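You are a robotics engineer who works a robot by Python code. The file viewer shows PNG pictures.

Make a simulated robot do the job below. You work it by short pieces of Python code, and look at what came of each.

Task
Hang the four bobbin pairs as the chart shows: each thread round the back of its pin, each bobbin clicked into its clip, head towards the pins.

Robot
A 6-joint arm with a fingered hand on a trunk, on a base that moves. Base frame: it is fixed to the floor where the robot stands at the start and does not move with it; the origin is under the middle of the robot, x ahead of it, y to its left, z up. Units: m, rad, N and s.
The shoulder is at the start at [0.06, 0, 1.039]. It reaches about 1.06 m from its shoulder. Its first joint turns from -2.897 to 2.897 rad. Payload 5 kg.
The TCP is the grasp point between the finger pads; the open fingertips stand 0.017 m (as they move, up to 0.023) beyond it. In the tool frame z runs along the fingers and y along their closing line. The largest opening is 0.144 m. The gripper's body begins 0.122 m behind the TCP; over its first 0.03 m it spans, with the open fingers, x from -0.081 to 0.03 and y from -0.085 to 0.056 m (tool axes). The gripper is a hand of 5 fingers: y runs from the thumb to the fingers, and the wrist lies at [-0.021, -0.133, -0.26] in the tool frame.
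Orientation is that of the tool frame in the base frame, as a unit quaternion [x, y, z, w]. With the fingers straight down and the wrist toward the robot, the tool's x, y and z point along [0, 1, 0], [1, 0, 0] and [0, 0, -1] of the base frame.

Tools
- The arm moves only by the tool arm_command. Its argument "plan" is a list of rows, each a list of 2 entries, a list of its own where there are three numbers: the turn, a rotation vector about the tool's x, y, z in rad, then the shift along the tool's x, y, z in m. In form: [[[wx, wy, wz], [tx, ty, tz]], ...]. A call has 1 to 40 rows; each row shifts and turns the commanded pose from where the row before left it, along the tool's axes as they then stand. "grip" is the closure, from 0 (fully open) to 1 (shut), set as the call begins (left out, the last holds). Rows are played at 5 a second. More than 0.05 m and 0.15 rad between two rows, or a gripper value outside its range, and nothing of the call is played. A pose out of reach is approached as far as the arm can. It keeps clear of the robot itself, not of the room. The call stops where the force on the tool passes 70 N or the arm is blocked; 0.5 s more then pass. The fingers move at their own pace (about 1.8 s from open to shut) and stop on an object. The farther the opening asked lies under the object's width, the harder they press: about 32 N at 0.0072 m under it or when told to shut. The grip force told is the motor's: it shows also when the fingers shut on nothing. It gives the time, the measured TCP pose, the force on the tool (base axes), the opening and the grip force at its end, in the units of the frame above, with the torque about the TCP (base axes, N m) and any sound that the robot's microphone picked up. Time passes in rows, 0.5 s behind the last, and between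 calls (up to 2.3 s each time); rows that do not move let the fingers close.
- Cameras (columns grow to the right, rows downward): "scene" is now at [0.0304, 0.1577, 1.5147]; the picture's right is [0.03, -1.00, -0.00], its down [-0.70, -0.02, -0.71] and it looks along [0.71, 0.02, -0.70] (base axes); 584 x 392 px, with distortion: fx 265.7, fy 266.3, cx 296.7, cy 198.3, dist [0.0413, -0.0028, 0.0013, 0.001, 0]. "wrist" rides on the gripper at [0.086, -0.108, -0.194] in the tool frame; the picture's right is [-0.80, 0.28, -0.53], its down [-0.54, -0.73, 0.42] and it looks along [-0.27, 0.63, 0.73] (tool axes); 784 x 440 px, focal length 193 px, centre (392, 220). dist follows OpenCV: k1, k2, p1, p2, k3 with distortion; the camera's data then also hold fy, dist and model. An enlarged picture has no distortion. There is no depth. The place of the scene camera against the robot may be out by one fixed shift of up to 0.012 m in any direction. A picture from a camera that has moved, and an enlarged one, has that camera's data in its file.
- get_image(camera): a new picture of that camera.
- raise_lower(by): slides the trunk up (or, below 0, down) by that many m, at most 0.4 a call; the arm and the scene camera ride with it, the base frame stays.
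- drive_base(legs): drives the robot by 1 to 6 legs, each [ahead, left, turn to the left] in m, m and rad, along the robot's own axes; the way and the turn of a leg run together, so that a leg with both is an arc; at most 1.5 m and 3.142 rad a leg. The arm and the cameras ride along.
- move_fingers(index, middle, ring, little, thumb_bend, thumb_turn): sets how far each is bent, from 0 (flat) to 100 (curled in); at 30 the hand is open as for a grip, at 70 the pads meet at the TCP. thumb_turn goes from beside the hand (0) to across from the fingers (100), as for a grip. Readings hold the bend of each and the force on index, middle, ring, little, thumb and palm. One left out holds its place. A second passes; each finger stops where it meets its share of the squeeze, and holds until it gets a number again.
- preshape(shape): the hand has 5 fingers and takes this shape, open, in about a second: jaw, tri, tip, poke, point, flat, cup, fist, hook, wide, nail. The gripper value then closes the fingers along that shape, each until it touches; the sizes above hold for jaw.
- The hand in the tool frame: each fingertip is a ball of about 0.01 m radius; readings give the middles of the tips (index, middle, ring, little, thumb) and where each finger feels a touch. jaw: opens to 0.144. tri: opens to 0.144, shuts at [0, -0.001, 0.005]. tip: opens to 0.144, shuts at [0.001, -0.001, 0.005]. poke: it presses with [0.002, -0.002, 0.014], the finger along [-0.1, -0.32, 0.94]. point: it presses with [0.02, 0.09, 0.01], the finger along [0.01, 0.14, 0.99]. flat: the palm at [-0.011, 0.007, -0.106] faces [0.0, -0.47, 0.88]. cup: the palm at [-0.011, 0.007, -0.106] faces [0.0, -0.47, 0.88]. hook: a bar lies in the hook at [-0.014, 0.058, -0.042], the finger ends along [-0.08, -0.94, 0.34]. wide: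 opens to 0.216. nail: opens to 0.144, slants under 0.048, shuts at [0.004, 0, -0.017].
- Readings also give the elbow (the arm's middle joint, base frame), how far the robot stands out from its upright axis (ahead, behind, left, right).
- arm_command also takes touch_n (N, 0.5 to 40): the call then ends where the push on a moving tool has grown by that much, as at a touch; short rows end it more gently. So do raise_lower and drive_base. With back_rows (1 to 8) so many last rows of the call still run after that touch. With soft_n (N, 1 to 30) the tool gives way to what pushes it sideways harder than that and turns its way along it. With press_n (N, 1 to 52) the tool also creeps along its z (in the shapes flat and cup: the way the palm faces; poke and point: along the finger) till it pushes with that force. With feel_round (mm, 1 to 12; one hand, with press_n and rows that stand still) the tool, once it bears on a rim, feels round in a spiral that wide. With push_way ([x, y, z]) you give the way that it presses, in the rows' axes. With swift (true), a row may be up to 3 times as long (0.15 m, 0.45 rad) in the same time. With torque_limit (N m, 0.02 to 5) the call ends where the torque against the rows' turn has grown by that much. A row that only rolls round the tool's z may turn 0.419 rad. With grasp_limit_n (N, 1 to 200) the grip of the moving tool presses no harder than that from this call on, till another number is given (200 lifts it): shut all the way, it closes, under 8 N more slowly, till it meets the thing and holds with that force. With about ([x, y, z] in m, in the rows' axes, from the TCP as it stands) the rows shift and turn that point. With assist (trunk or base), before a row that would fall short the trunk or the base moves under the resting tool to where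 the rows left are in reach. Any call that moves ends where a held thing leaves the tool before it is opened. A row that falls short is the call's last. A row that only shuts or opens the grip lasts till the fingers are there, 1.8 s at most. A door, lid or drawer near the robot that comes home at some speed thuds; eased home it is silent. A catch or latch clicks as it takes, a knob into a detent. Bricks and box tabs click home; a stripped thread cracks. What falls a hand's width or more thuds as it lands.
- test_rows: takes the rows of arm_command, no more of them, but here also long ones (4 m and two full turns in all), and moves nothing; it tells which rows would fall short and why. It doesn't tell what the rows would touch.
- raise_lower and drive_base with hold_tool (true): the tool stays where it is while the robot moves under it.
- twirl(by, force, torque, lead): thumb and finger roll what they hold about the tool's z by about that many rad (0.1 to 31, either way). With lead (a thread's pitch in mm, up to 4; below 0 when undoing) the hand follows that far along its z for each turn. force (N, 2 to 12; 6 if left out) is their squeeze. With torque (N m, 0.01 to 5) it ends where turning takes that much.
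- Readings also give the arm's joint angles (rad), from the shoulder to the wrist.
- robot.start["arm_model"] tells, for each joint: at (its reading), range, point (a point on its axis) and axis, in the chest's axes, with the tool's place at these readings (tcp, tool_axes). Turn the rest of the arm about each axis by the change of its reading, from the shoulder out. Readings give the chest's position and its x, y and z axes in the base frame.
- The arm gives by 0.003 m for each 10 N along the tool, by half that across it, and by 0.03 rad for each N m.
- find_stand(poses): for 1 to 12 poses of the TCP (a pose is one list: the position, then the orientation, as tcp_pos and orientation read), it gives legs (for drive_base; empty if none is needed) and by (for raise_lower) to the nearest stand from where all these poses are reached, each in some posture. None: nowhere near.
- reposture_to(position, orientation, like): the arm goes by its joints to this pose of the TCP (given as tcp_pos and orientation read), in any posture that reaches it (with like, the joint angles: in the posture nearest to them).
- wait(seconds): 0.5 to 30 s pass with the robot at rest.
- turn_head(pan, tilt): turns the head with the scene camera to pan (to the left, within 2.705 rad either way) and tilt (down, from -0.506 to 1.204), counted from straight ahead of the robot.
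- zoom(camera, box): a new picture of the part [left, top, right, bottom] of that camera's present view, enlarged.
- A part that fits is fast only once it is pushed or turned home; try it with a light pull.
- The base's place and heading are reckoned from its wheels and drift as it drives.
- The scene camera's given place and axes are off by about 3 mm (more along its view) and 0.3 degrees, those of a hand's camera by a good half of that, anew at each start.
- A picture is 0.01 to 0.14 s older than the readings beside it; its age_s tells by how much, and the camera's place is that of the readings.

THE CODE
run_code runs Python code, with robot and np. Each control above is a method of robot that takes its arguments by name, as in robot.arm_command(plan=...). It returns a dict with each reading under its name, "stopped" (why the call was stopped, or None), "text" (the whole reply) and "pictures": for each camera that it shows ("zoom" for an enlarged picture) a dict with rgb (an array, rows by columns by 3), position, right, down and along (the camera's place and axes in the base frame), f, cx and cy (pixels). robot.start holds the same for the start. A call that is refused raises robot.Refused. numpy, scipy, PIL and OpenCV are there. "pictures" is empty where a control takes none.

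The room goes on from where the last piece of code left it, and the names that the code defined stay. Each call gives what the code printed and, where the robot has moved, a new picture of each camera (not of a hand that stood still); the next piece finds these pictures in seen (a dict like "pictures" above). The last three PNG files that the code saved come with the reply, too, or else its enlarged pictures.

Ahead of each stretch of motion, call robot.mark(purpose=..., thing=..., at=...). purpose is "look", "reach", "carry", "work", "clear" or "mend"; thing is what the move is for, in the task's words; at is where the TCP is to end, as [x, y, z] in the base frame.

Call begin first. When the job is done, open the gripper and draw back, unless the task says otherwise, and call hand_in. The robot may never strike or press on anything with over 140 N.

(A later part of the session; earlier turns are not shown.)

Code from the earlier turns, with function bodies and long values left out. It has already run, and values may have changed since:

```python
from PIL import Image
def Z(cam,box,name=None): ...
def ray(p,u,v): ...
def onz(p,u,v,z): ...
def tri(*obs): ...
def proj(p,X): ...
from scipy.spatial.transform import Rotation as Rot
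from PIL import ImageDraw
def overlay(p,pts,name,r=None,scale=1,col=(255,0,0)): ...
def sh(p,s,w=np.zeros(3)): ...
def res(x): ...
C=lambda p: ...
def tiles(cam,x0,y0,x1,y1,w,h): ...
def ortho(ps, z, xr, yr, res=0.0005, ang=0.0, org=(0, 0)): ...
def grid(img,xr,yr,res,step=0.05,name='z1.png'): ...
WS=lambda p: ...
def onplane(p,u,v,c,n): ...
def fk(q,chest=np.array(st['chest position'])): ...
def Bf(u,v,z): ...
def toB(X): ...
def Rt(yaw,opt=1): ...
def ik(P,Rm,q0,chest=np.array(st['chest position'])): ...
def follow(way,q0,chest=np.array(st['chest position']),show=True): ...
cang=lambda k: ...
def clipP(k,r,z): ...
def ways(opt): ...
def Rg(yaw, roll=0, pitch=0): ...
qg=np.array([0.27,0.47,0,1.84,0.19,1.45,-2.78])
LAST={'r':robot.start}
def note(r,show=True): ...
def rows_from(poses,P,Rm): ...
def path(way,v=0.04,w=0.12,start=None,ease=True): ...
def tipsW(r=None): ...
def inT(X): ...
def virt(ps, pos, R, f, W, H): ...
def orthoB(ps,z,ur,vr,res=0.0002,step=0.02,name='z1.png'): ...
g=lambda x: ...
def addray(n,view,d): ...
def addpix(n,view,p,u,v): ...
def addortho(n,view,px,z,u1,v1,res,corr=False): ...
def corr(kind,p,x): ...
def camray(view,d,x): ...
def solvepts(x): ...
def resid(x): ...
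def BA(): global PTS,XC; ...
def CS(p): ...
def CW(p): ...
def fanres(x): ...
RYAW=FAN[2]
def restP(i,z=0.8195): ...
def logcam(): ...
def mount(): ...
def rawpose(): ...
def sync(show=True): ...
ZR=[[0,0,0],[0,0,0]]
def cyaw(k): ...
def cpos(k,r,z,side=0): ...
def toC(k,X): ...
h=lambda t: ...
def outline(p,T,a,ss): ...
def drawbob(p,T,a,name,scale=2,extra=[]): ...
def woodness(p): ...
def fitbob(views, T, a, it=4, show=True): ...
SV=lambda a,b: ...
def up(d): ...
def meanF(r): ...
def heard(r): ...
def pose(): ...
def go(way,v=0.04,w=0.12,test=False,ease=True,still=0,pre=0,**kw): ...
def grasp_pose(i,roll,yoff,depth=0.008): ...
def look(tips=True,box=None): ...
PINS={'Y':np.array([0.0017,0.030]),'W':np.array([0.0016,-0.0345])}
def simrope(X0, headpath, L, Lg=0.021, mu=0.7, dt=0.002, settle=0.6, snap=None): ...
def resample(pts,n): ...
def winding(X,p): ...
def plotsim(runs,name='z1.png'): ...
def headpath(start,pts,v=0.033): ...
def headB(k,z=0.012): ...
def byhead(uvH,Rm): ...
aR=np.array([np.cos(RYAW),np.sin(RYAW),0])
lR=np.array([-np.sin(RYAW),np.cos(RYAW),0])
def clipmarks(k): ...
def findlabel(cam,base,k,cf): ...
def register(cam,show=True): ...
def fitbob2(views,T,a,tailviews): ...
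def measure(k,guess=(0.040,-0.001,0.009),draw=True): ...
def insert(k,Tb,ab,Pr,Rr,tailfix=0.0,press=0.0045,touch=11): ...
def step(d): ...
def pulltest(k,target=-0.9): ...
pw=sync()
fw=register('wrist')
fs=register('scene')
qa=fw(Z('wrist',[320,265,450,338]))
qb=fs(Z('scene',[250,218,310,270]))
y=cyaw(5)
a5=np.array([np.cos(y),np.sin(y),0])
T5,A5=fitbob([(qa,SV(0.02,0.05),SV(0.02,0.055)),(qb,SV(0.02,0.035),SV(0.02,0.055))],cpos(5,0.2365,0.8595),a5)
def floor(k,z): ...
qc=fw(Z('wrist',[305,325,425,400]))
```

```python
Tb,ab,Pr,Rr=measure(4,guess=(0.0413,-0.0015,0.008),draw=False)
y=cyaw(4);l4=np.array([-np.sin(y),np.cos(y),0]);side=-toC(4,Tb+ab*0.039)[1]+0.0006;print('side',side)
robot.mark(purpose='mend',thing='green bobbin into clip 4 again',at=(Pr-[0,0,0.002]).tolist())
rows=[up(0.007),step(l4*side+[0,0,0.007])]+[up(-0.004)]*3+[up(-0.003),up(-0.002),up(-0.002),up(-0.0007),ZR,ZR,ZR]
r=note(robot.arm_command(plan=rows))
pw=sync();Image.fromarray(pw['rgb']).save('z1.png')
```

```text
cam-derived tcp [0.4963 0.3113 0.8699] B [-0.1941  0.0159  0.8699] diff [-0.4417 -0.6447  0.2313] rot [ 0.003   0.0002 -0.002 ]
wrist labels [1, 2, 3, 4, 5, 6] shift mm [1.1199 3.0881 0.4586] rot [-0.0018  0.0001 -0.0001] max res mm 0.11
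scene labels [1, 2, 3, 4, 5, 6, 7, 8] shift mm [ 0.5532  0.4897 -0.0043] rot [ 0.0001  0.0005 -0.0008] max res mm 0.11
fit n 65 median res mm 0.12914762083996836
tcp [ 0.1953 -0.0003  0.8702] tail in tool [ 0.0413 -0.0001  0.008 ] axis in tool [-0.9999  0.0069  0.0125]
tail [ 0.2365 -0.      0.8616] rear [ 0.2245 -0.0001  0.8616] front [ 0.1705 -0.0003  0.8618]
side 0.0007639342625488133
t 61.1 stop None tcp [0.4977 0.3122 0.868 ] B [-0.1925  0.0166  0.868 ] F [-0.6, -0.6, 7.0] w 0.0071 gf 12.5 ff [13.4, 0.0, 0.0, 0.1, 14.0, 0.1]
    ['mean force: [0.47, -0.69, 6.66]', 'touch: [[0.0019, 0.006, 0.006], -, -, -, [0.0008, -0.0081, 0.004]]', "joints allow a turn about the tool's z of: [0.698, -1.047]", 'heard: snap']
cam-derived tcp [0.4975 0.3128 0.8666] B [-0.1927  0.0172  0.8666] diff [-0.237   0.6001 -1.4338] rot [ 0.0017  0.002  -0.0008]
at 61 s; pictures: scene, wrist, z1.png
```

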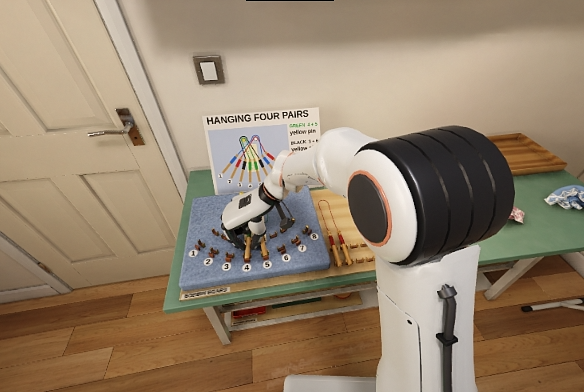

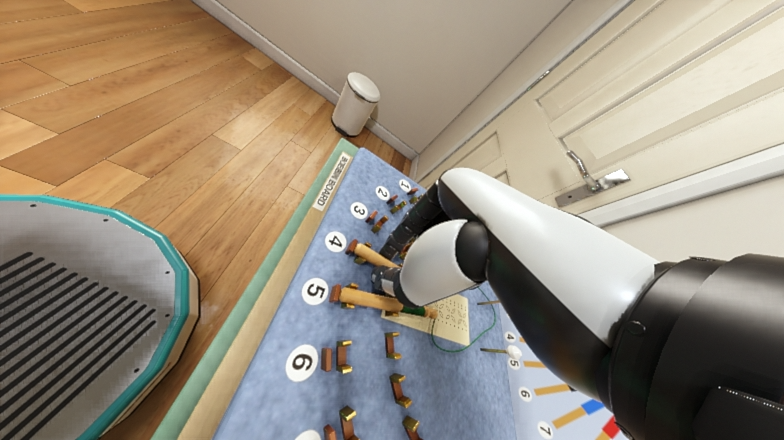

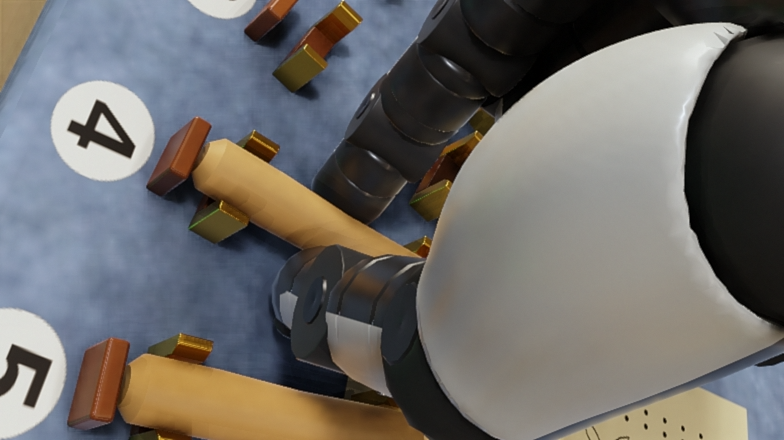

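```python
def grasp_pose(i,roll,yoff,depth=0.008,pitch=0,du=0):
    Rm=Rg(RYAW,roll,pitch);R_=Rg(RYAW,roll,0)
    return restP(i)+aR*du-R_@np.array([0,yoff,depth-0.0055])-Rm@np.array([0,0,0.0055]),Rm
def release_go(k,way,thing,at,v=0.04,grip=0.86):
    P,Rm=pose();robot.mark(purpose='clear',thing='bobbin in clip %s'%k,at=(P+[0,0,0.035]).tolist())
    r=note(robot.arm_command(plan=[up(0.001),up(0.001),up(0.0008),ZR],grip=grip))
    if heard(r) or max(r['finger forces'])>1.0: print('check!');return r
    sync(False);robot.mark(purpose='reach',thing=thing,at=list(at));P,Rm=pose()
    return go([(P+[0,0,0.035],Rm)]+way,v=v)
GP,GR=grasp_pose(8,0.02,0.0015,0.008,pitch=-0.17)
way=[(Bf(-0.21,-0.10,0.935),Rg(RYAW-0.05,0,-0.05)),(Bf(-0.235,-0.41,0.915),Rg(RYAW,0.02,-0.16)),(GP+[0,0,0.024],GR)]
go(way+[(GP,GR)],test=True);print(ik(GP,GR,qg))
```

```text
16 every row is in reach
fingertips at the last pose, as now bent (base frame): [[0.539, -0.172, 0.818], [0.57, -0.184, 0.903], [0.596, -0.182, 0.909], [0.613, -0.181, 0.913], [0.545, -0.2, 0.819]]
(array([ 0.491 ,  0.8032,  0.    ,  1.3123, -0.2249,  1.9409, -2.9378]), np.float64(9.958714477746205e-06))
at 61 s; pictures: scene, wrist
```

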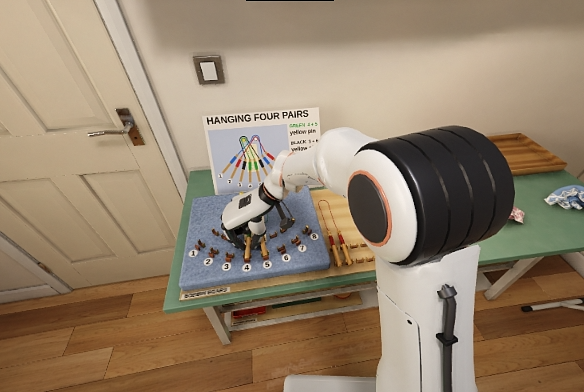

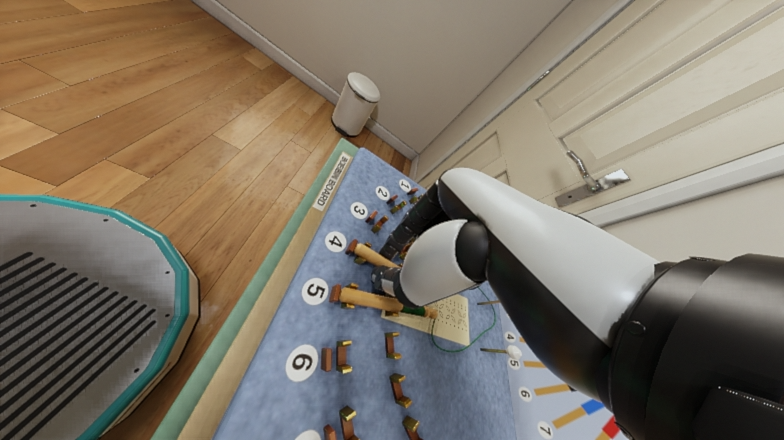

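```python
def rhead(i): return np.array([-0.145,-0.3449-0.0336*(i-4),-0.028])
def plotsim(runs,name='z1.png',n=2):
    ims=[]
    for X,out,hp in runs:
        im=Image.new('RGB',(780,400),(255,255,255));d=ImageDraw.Draw(im);f=lambda p:(190-p[1]*1100,120-p[0]*1100)
        d.rectangle([f((0.066,0.208)),f((-0.29,-0.214))],outline=(0,0,200))
        for k in range(1,9):
            for rr in(0.17,0.224):
                u,v=f(toB(cpos(k,rr,0)));d.ellipse([u-10,v-10,u+10,v+10],outline=(150,100,0))
            d.line([f(rhead(k)),f(rhead(k)-[0.13,0,0])],fill=(230,190,120),width=9)
        for Y in out:
            for a,b in zip(Y[:-1],Y[1:]): d.line([f(a),f(b)],fill=(120,120,255) if a[2]<(-0.02 if a[1]<-0.214 else 0.02) else (215,215,215))
        d.line([f(p) for p in hp],fill=(255,0,0));d.line([f(p) for p in X],fill=(0,130,0),width=3)
        for p in PINS.values():u,v=f(p);d.ellipse([u-3,v-3,u+3,v+3],fill=(0,0,0))
        d.text((5,5),'Y %.0f W %.0f'%(winding(X,PINS['Y']),winding(X,PINS['W'])),fill=(0,0,0));ims.append(np.array(im))
    while len(ims)%n: ims.append(ims[0]*0+255)
    Image.fromarray(np.vstack([np.hstack(ims[i:i+n]) for i in range(0,len(ims),n)])).save(name)
def uloop(i,j,L):
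    a,b=rhead(i),rhead(j);e=-0.145+(L-0.022)/2-0.003;m=(a[1]+b[1])/2;s_=np.sign(a[1]-b[1])
    X=resample([a,(-0.11,a[1],-0.039),(e-0.02,m+s_*0.019,-0.039),(e-0.005,m+s_*0.013,-0.039),(e,m,-0.039),(e-0.005,m-s_*0.013,-0.039),(e-0.02,m-s_*0.019,-0.039),(-0.11,b[1],-0.039),b],41)[0]
    return simrope(X,[X[-1]],L,mu=0.6,dt=0.001,settle=0.3)[0]
def run(X,pts,L,v=0.033,**kw):
    hp=headpath(X[-1],pts,v);Y,out=simrope(X,hp,L,dt=0.001,**{'mu':0.6,**kw});return Y,out,hp
LB=0.37;XB=uloop(7,8,LB);runs=[]
for rel,H in((3,0.09),(3,0.2)):
    h_=rhead(rel)
    r1=run(XB,[(-0.14,-0.475,0.02),(-0.115,-0.41,H),(-0.13,h_[1]-0.01,0.03),h_],LB)
    r2=run(r1[0][::-1],[(-0.14,-0.44,0.04),(-0.10,-0.34,0.22),(-0.08,-0.15,0.19),headB(6,0.05),headB(6)],LB)
    r3=run(r2[0][::-1],[(-0.14,-0.29,0.09),(-0.10,-0.17,0.25),(-0.04,0.0,0.29),(0.045,0.015,0.20),(0.045,0.055,0.14),(-0.015,0.10,0.10),(-0.08,0.085,0.07),headB(3,0.045),headB(3)],LB)
    runs.append([r1,r2,r3])
plotsim([x for t in zip(*runs) for x in t])
```

```text
at 61 s; pictures: z1.png
```

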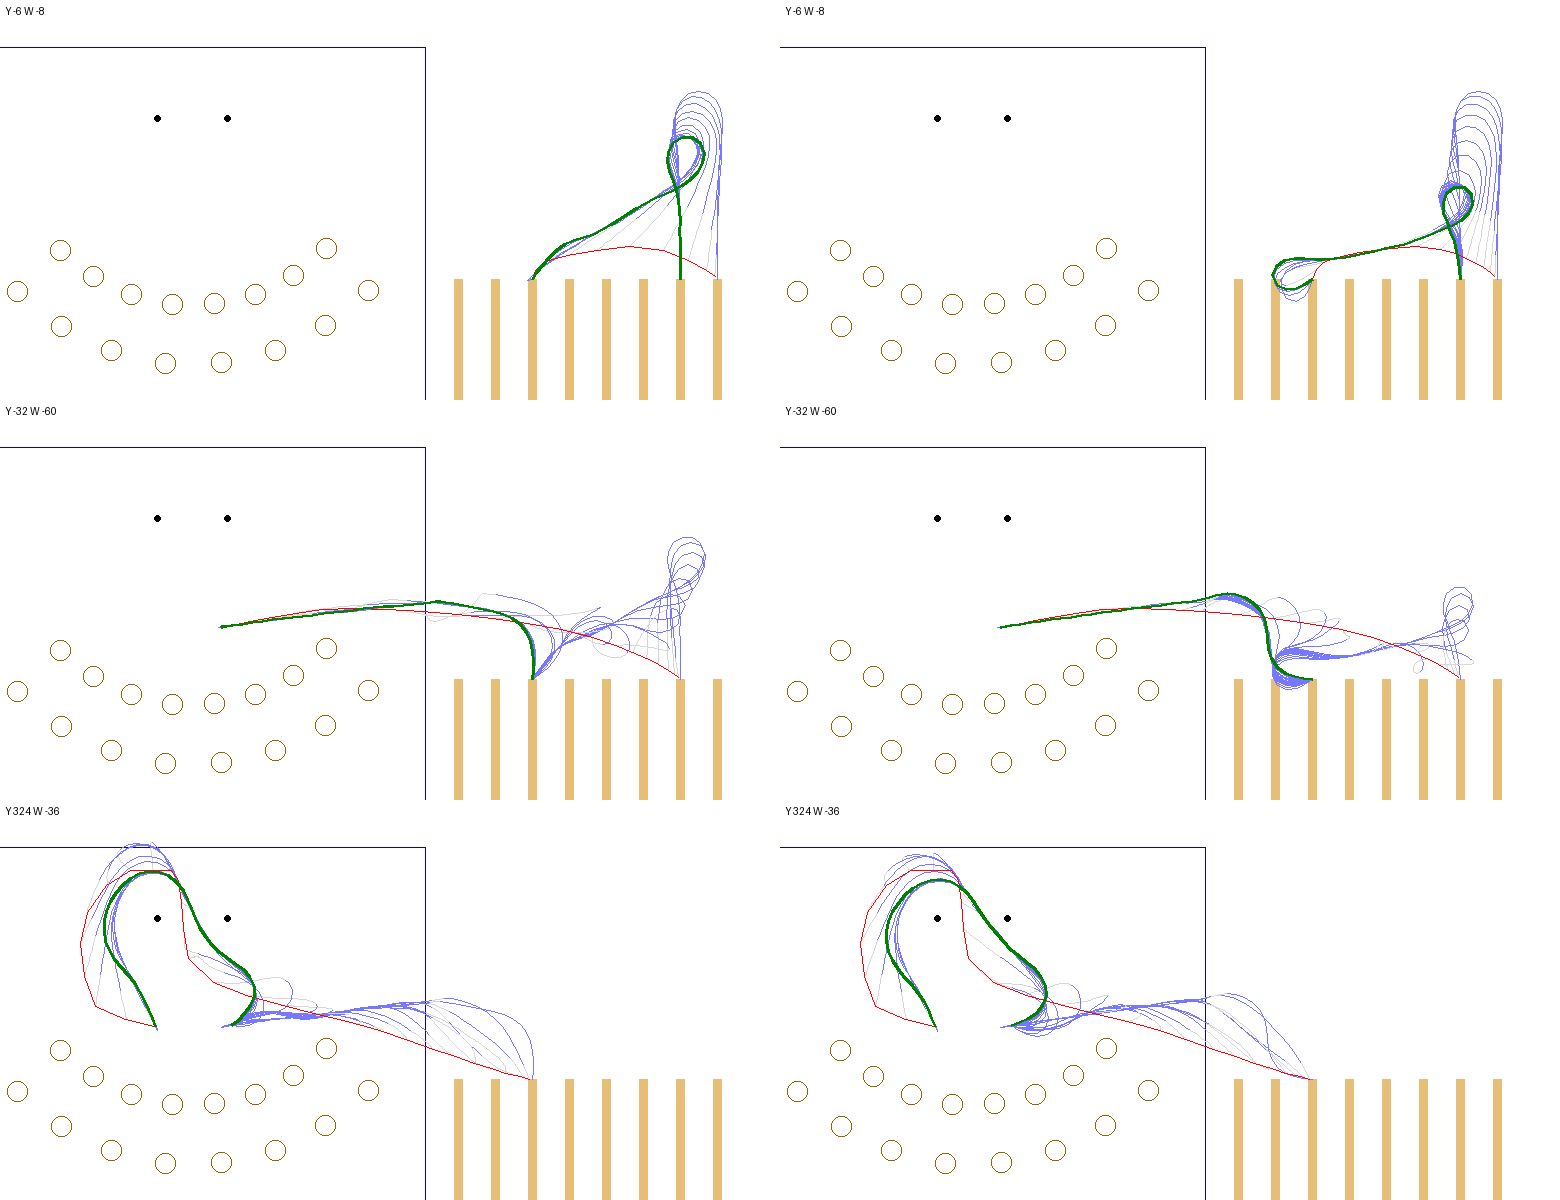

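```python
r=release_go(4,way,'far black bobbin',GP.tolist())
pw,ps_=look();print('error to hover',(GP+[0,0,0.024]-pose()[0])*1000)
def restmarks(i): return [restP(i,0.8257)+aR*du+lR*dv for du in(-0.027,0.027) for dv in(-0.0102,0.0102)]
drawbob(CW(pw),restP(8)-aR*0.0388,aR,'z1.png',2,restmarks(8)+restmarks(7));drawbob(CS(ps_),restP(8)-aR*0.0388,aR,'z2.png',1,restmarks(8)+restmarks(7))
Z('scene',[195,180,315,275],'z3.png');
```

```text
t 62.4 stop None tcp [0.4964 0.3132 0.866 ] B [-0.1936  0.0178  0.866 ] F [-0.2, -0.3, 0.9] w 0.0253 gf 10.0 ff [0.0, 0.0, 0.1, 0.1, 1.1, 0.0]
    ['touch: [-, -, -, -, [0.0059, -0.0265, 0.0184]]', "joints allow a turn about the tool's z of: [0.698, -1.047]"]
check!
cam-derived tcp [0.4974 0.3104 0.8663] B [-0.1932  0.0149  0.8663] diff [ 0.9829 -2.8062  0.2898] rot [-0.0011  0.0004 -0.0003]
error to hover [  49.6649 -496.6453  -14.7557]
at 62 s; pictures: scene, wrist, z1.png, z2.png, z3.png
```

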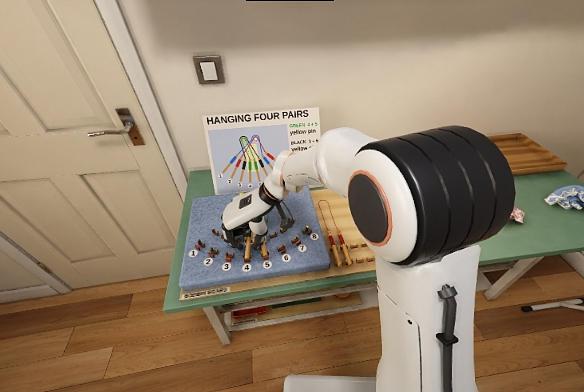

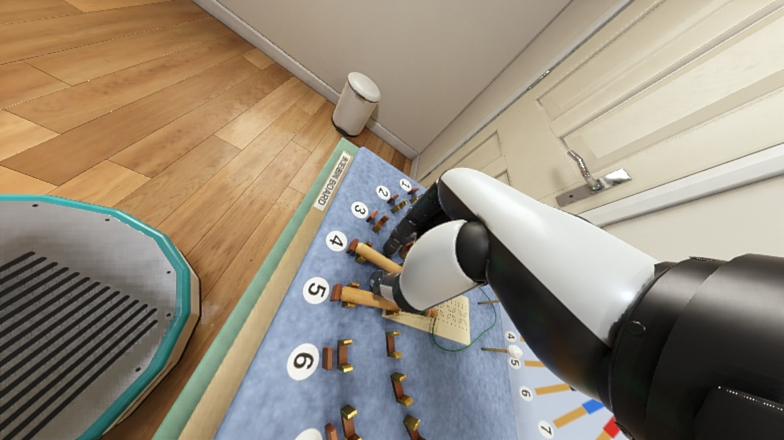

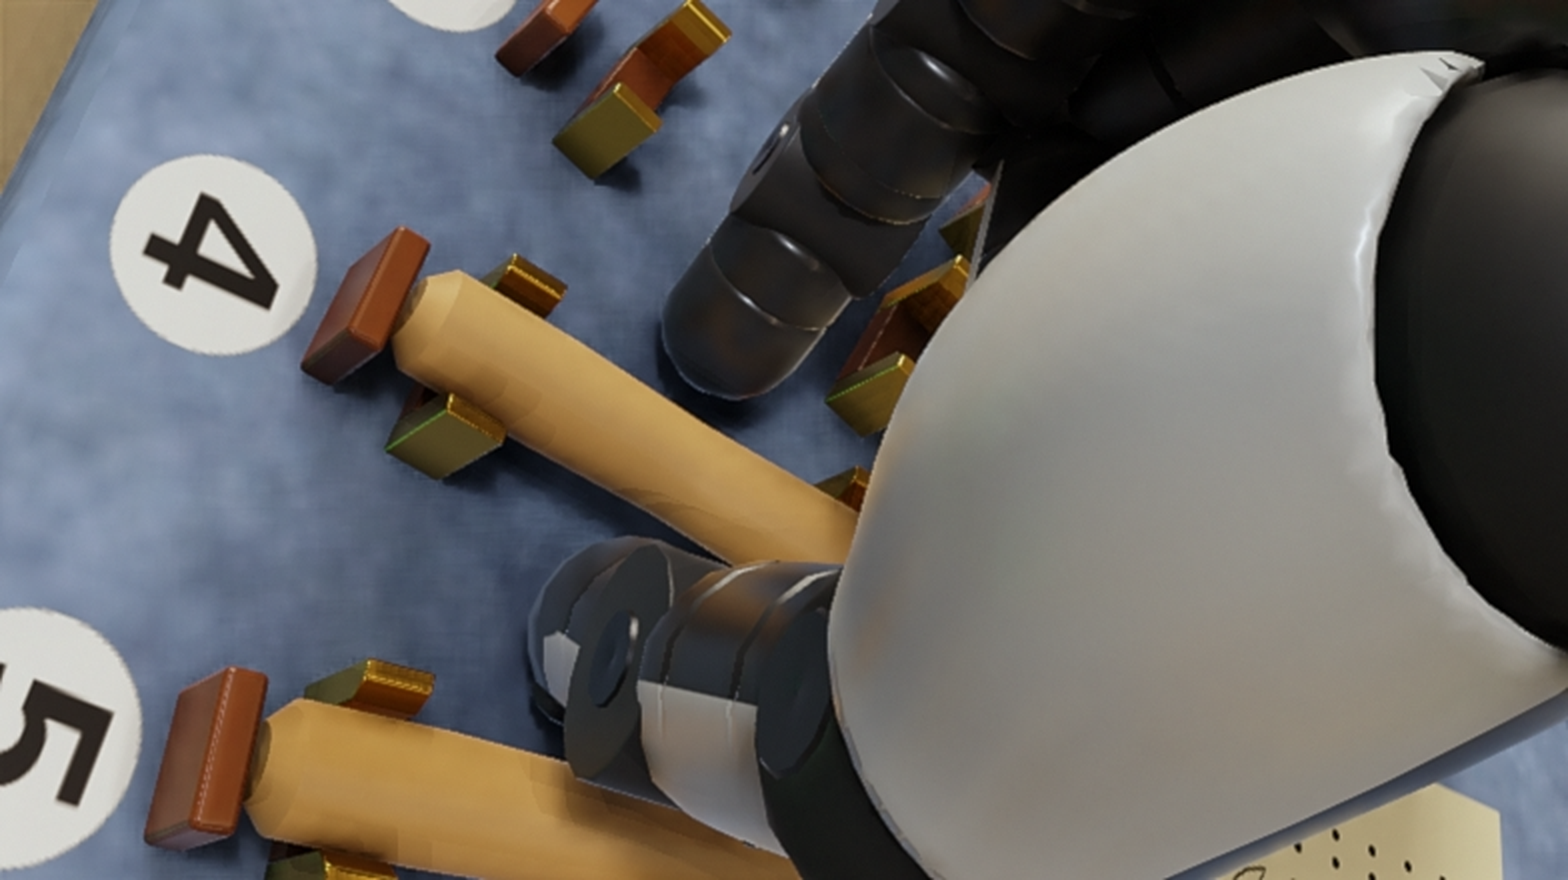

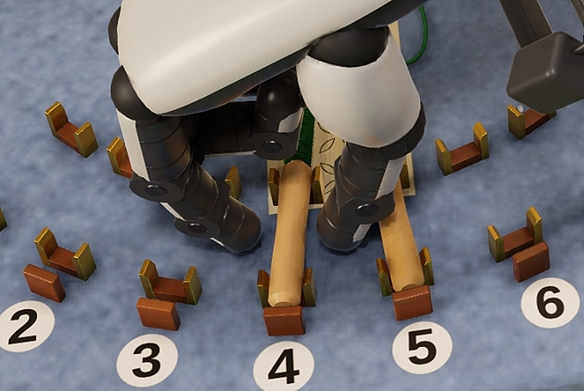

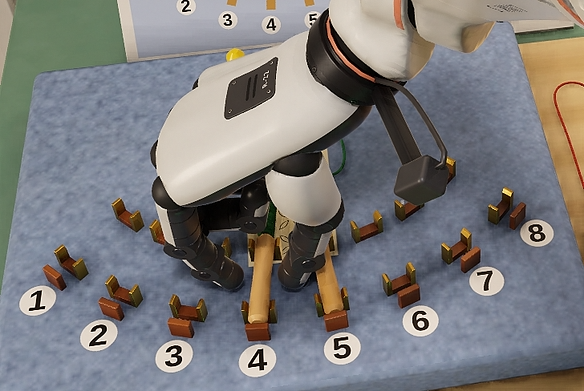

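```python
P,Rm=pose();robot.mark(purpose='reach',thing='far black bobbin',at=GP.tolist())
r=go([(P+[0,0,0.04],Rm)]+way,v=0.04)
pw,ps_=look();print('error to hover',(GP+[0,0,0.024]-pose()[0])*1000);print(r['fingertips'])
drawbob(CW(pw),restP(8)-aR*0.0388,aR,'z1.png',2,restmarks(8)+restmarks(7));drawbob(CS(ps_),restP(8)-aR*0.0388,aR,'z2.png',1,restmarks(8)+restmarks(7))
Z('scene',[195,180,315,275],'z3.png');
```

```text
t 63.0 stop stopped in row 1: the held thing left the tool; the commanded pose is now the measured one tcp [0.4961 0.3131 0.8655] B [-0.1939  0.0178  0.8655] F [0.2, -1.0, 0.2] w 0.0179 gf 12.0 ff [6.7, 0.1, 0.1, 0.0, 7.0, 0.0]
    ['touch: [[0.0024, 0.0073, 0.0044], -, -, -, [0.0015, -0.0062, 0.003]]', "joints allow a turn about the tool's z of: [0.698, -1.047]", 'stopped in row 1: the held thing left the tool; the commanded pose is now the measured one']
cam-derived tcp [0.497  0.3104 0.8658] B [-0.1935  0.015   0.8658] diff [ 0.9378 -2.6862  0.2868] rot [-0.0009  0.0004 -0.0003]
error to hover [  49.9875 -496.6053  -14.2543]
[[0.0025, 0.0146, 0.004], [-0.0127, -0.005, -0.0779], [-0.0349, -0.0089, -0.0879], [-0.0521, -0.0096, -0.0966], [0.0006, -0.0157, 0.0035]]
at 63 s; pictures: scene, wrist, z1.png, z2.png, z3.png
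```

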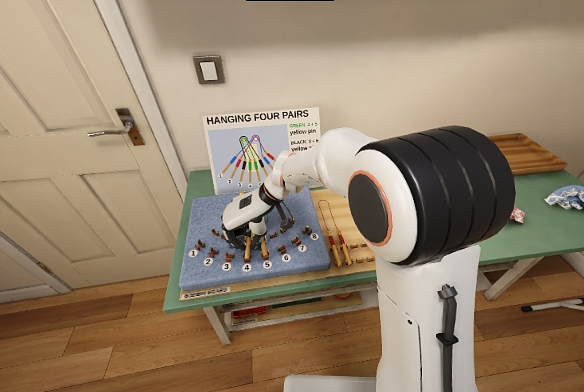

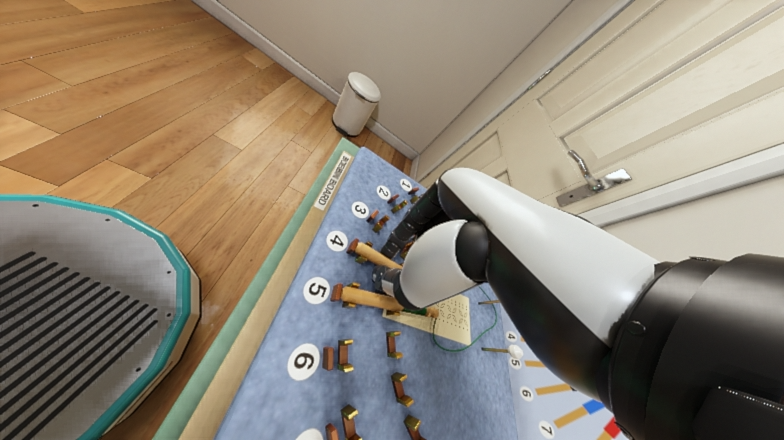

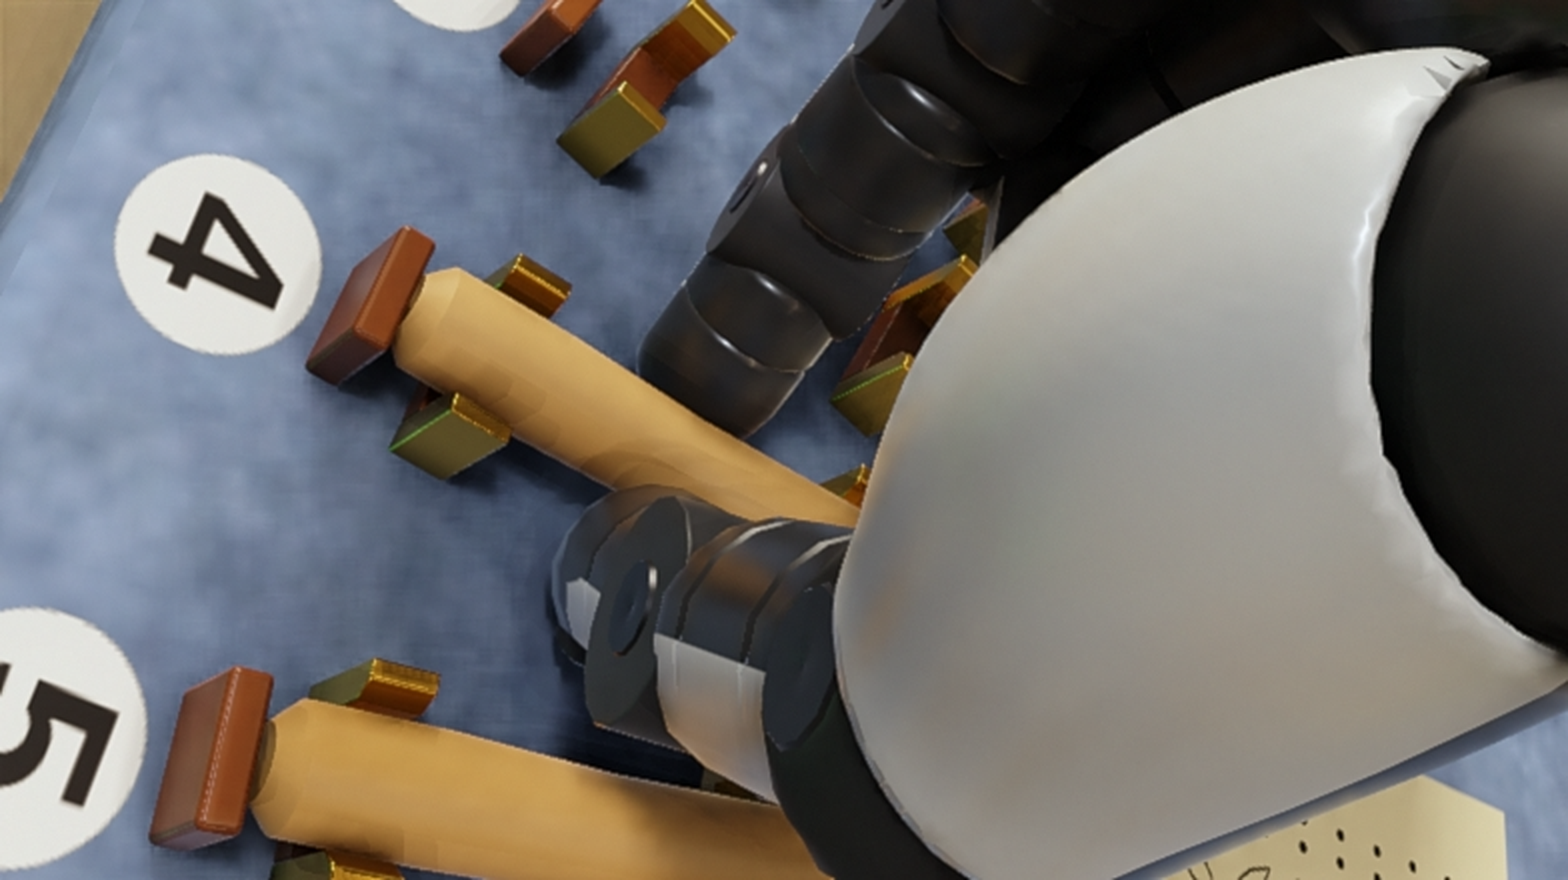

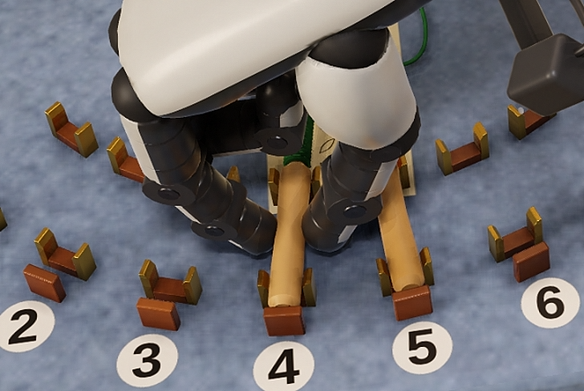

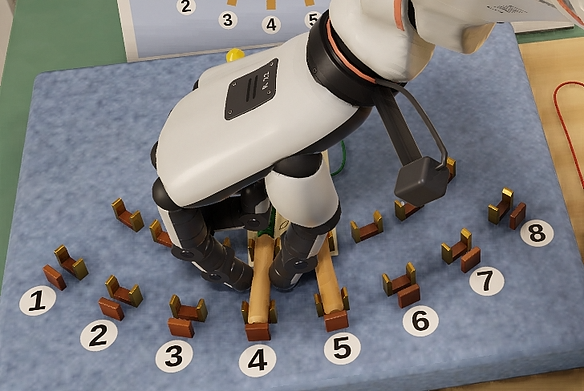

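```python
robot.mark(purpose='clear',thing='green bobbin in clip 4',at=(pose()[0]+[0,0,0.04]).tolist())
r=note(robot.arm_command(plan=[up(0.0005),up(0.0005),up(0.001),ZR],grip=0.83));print(r['fingertips'],r['bend'])
pw=sync();Image.fromarray(pw['rgb']).save('z1.png')
```

```text
t 64.9 stop None tcp [0.4961 0.3125 0.8687] B [-0.194   0.0172  0.8687] F [0.0, -0.2, 0.7] w 0.0241 gf 0.0 ff [0.0, 0.0, 0.1, 0.1, 0.0, 0.1]
    ["joints allow a turn about the tool's z of: [0.698, -1.047]"]
[[0.0012, 0.0218, 0.0061], [-0.0117, -0.0054, -0.0687], [-0.0348, -0.0099, -0.0788], [-0.0525, -0.011, -0.0896], [0.0002, -0.0232, 0.0038]] [63.0, 93.0, 95.0, 97.0, 63.0, 100.0]
cam-derived tcp [0.4977 0.3119 0.8682] B [-0.1926  0.0164  0.8682] diff [ 1.5653 -0.5604 -0.4666] rot [-0.0017 -0.001  -0.0019]
at 65 s; pictures: scene, wrist, z1.png
```

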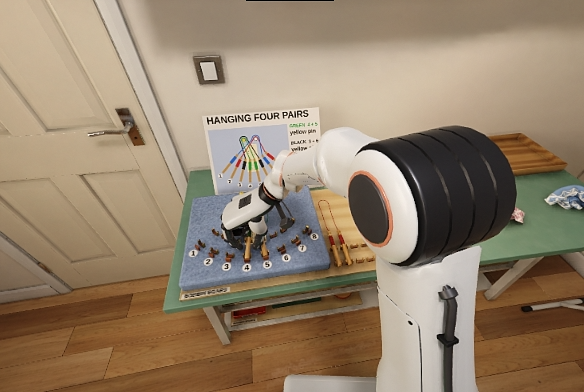

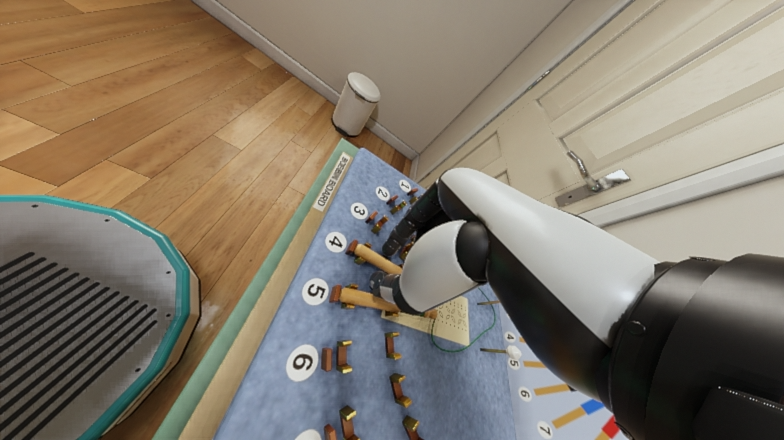

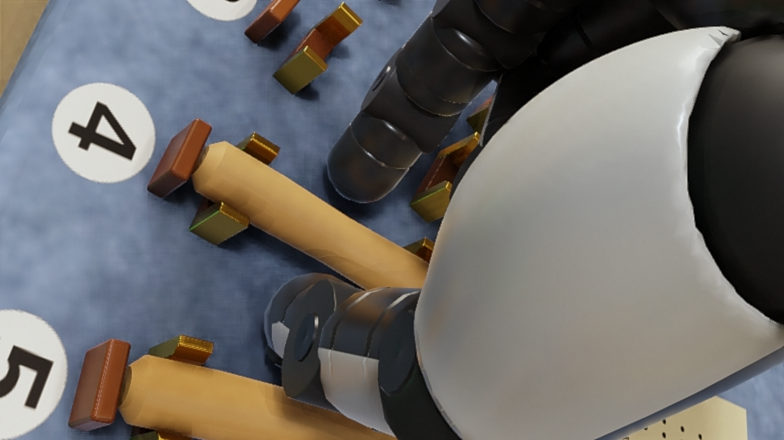

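```python
P,Rm=pose();robot.mark(purpose='reach',thing='far black bobbin',at=GP.tolist())
r=go([(P+[0,0,0.04],Rm)]+way,v=0.04)
pw,ps_=look();print('error to hover',(GP+[0,0,0.024]-pose()[0])*1000);print(r['fingertips'])
drawbob(CW(pw),restP(8)-aR*0.0388,aR,'z1.png',2,restmarks(8)+restmarks(7));drawbob(CS(ps_),restP(8)-aR*0.0388,aR,'z2.png',1,restmarks(8)+restmarks(7))
Z('scene',[195,180,315,275],'z3.png');
```

```text
t 68.6 stop None tcp [ 0.5452 -0.1872  0.85  ] B [-0.2377 -0.483   0.85  ] F [-0.1, -0.5, 0.7] w 0.0242 gf 0.0 ff [0.0, 0.0, 0.0, 0.0, 0.0, 0.1]
    ["joints allow a turn about the tool's z of: [1.745, 0.0]"]
cam-derived tcp [ 0.5442 -0.1866  0.8495] B [-0.2386 -0.4823  0.8495] diff [-0.97    0.5961 -0.5497] rot [-0.0019  0.0002  0.0008]
error to hover [1.8414 2.0536 1.664 ]
[[0.0012, 0.0218, 0.0061], [-0.0116, -0.0053, -0.0667], [-0.0345, -0.0098, -0.0783], [-0.0523, -0.0127, -0.0878], [0.0002, -0.0232, 0.0038]]
at 69 s; pictures: scene, wrist, z1.png, z2.png, z3.png
```

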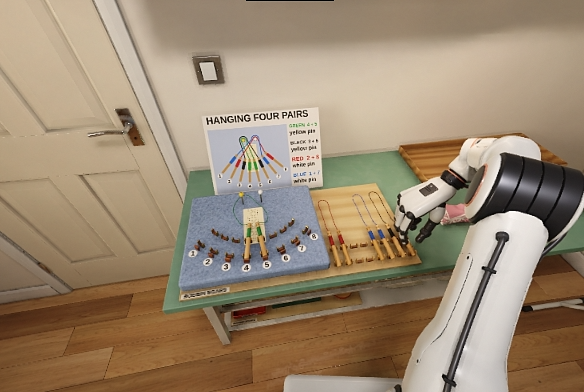

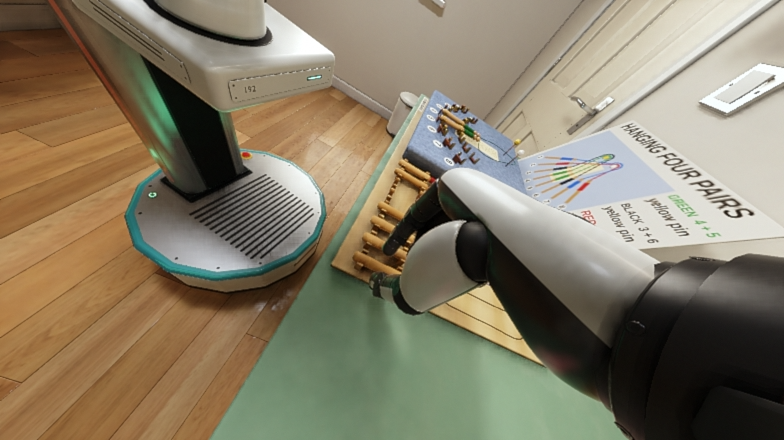

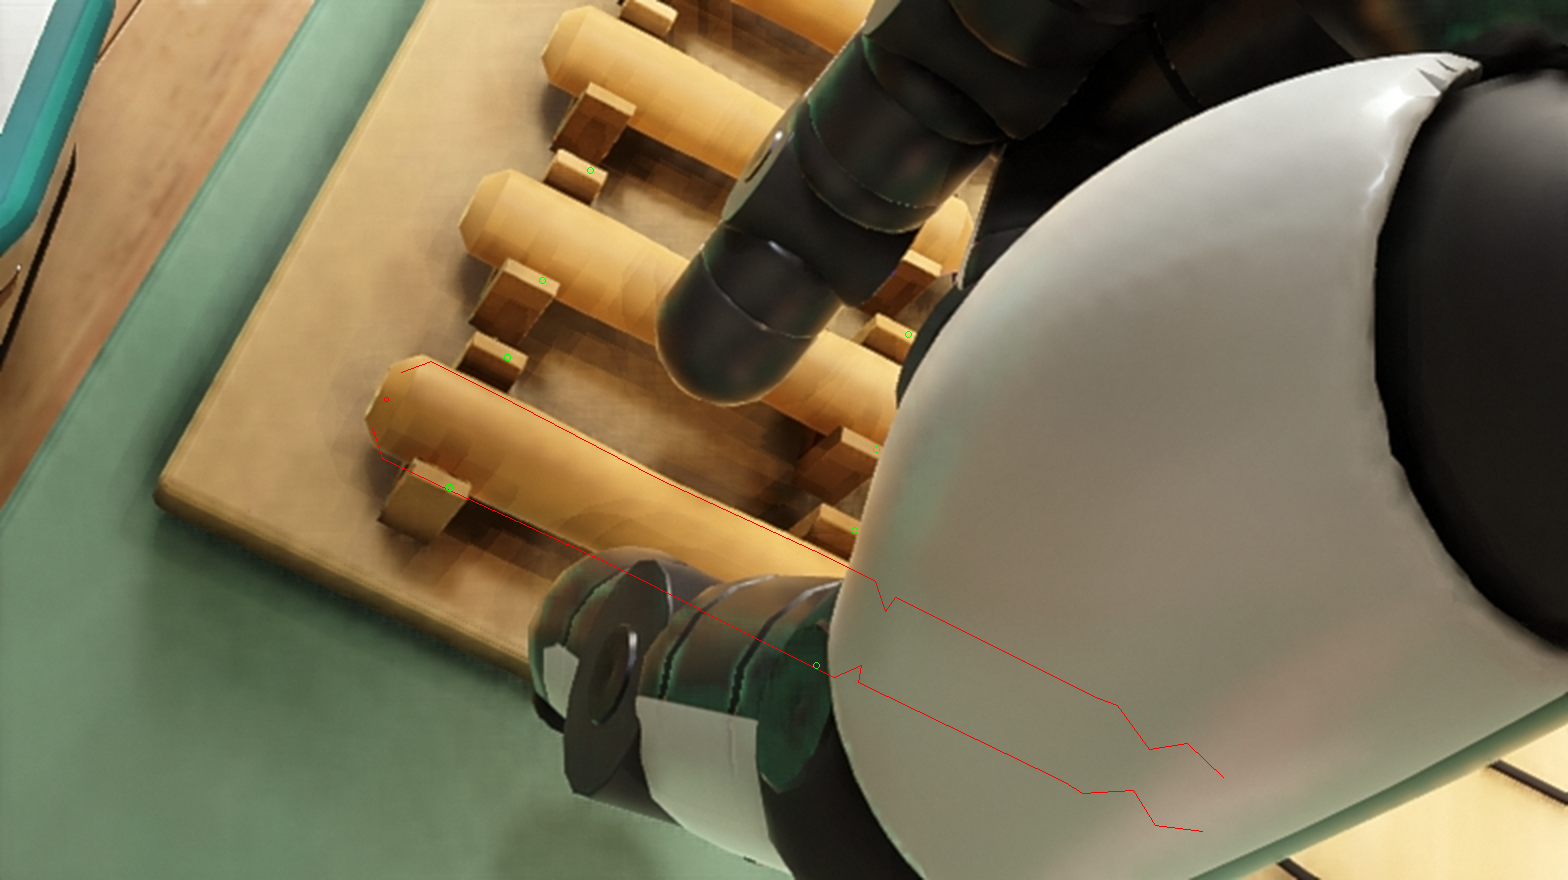

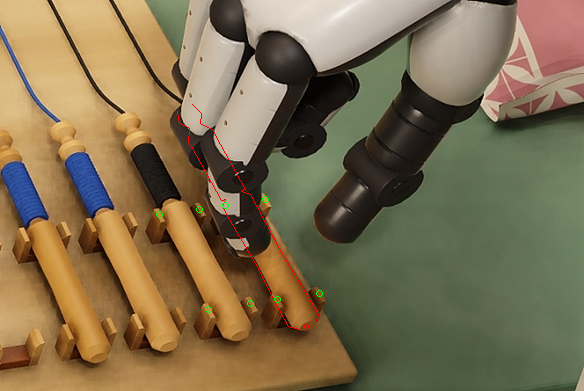

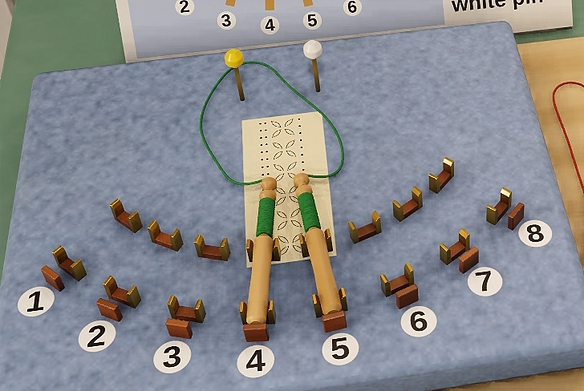

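```python
def descend(GP,GR,grip=0.893,extra=-0.0003,touch=8):
    P,Rm=pose();H=P[2]-GP[2]
    zs=[H-0.002,H-0.006,0.012,0.008,0.0055,0.0035,0.002,0.0007,extra]
    ps=[]
    for i,z in enumerate(zs):
        t=min(1,(i+1)/2);ps.append((np.r_[P[:2]+(GP-P)[:2]*t,GP[2]+z],Rot.from_rotvec(Rot.from_matrix(GR@Rm.T).as_rotvec()*t).as_matrix()@Rm))
    r=note(robot.arm_command(plan=rows_from(ps,P,Rm),touch_n=touch,grip=grip));print(r['fingertips'])
    pw,ps_=look();print('error',(GP-pose()[0])*1000);Image.fromarray(pw['rgb']).save('z1.png');Image.fromarray(ps_['rgb']).save('z2.png')
    return r
r=descend(GP-aR*0.0008,GR)
```

```text
t 70.9 stop None tcp [ 0.5472 -0.185   0.8287] B [-0.2353 -0.4812  0.8287] F [0.1, -0.2, 0.7] w 0.0162 gf 0.0 ff [3.2, 0.0, 0.0, 0.1, 0.0, 0.0]
    ['touch: [[0.0014, 0.0227, 0.0041], -, -, -, -]', "joints allow a turn about the tool's z of: [1.745, 0.0]"]
[[0.0019, 0.0175, 0.006], [-0.0116, -0.0053, -0.0667], [-0.0345, -0.0098, -0.0783], [-0.0523, -0.0127, -0.0878], [-0.0002, -0.0183, 0.0037]]
cam-derived tcp [ 0.547  -0.1852  0.8284] B [-0.2356 -0.4814  0.8284] diff [-0.2441 -0.2181 -0.2896] rot [ 0.0022 -0.0016 -0.0007]
error [-1.3072  0.1099 -1.1661]
at 71 s; pictures: scene, wrist, z1.png, z2.png
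```

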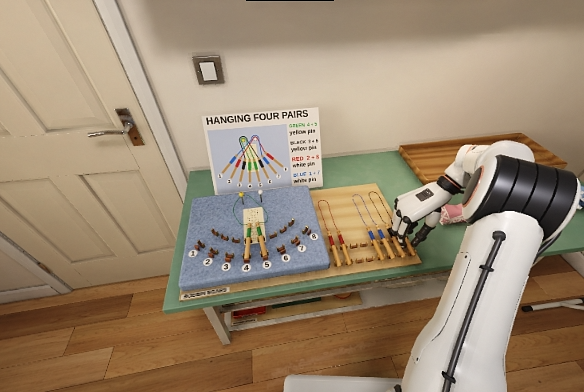

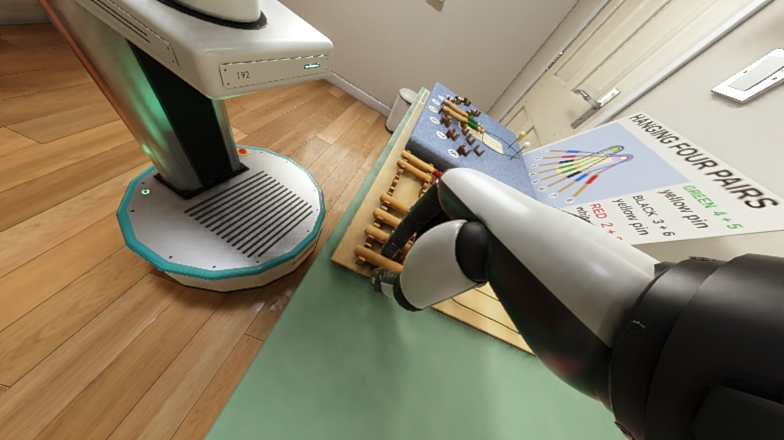

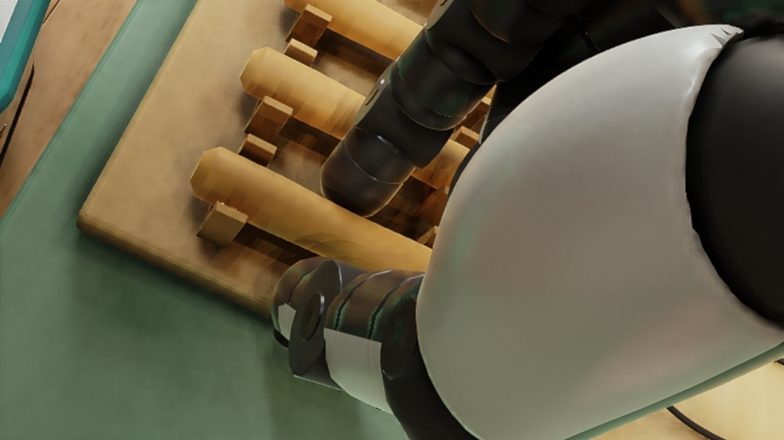

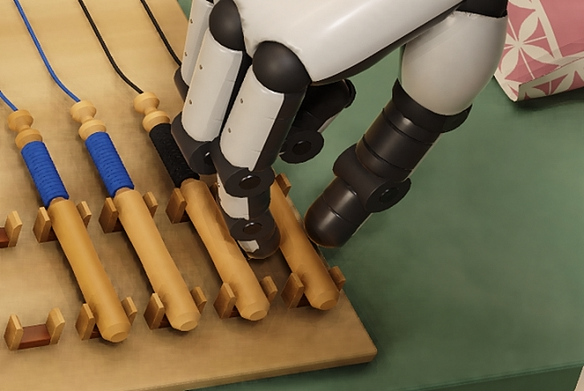

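```python
def shut_lift(thing,at):
    r=note(robot.arm_command(plan=[ZR],grip=1.0,grasp_limit_n=12));print(r['fingertips'])
    sync(False);robot.mark(purpose='carry',thing=thing,at=list(at))
    return r
GP3,GR3=grasp_pose(3,0.02,0.0,0.009,pitch=-0.17)
r=shut_lift('far black bobbin to the nearer rest',GP3.tolist())
P,Rm=pose();HEAD=Rm.T@(restP(8)+aR*0.0922-P);print(HEAD)
lift=[(P+[0,0,z],Rm) for z in(0.002,0.006,0.013,0.024)]
way=[byhead((-0.135,-0.47,0.04),Rm),byhead((-0.115,-0.40,0.085),Rm),byhead((-0.132,-0.325,0.035),GR3),(GP3+aR*0.001+[0,0,0.026],GR3)]
ps=lift+path(way,0.025,start=lift[-1]);rows=rows_from(ps,P,Rm);print(robot.test_rows(plan=rows)['text'])
if min(r['finger forces'][0],r['finger forces'][4])>9:
    r=note(robot.arm_command(plan=rows))
pw,ps_=look();P,Rm=pose()
```

```text
t 72.9 stop None tcp [ 0.5465 -0.1841  0.8284] B [-0.2359 -0.4802  0.8284] F [0.2, 0.1, 0.1] w 0.0144 gf 12.6 ff [9.3, 0.1, 0.1, 0.1, 9.6, 0.0]
    ['mean force: [-0.03, -0.17, 0.7]', 'touch: [[0.0009, 0.0077, 0.0061], -, -, -, [0.0001, -0.0057, 0.0045]]', "joints allow a turn about the tool's z of: [1.745, 0.0]"]
[[0.0011, 0.0144, 0.0048], [-0.0121, -0.0026, -0.0836], [-0.0363, -0.0069, -0.0916], [-0.0518, -0.0085, -0.1004], [0.0001, -0.014, 0.0036]]
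[-0.091   0.0013 -0.007 ]
every row is in reach
fingertips at the last pose, as now bent (base frame): [[0.511, -0.003, 0.848], [0.542, -0.016, 0.932], [0.567, -0.016, 0.937], [0.584, -0.013, 0.942], [0.518, -0.031, 0.85]]
t 76.7 stop None tcp [ 0.5171 -0.0161  0.8529] B [-0.2339 -0.3097  0.8529] F [1.0, -0.6, 0.4] w 0.0144 gf 11.9 ff [9.2, 0.0, 0.0, 0.1, 9.4, 0.1]
    ['touch: [[0.0007, 0.0077, 0.0058], -, -, -, [0.0001, -0.0061, 0.0051]]', "joints allow a turn about the tool's z of: [1.571, -0.349]"]
cam-derived tcp [ 0.5164 -0.0156  0.8536] B [-0.2344 -0.309   0.8536] diff [-0.6952  0.5413  0.6836] rot [ 0.0012 -0.0014  0.0027]
at 77 s; pictures: scene, wrist, 269_zoom.png, 272_zoom.png, 274_zoom.png
```

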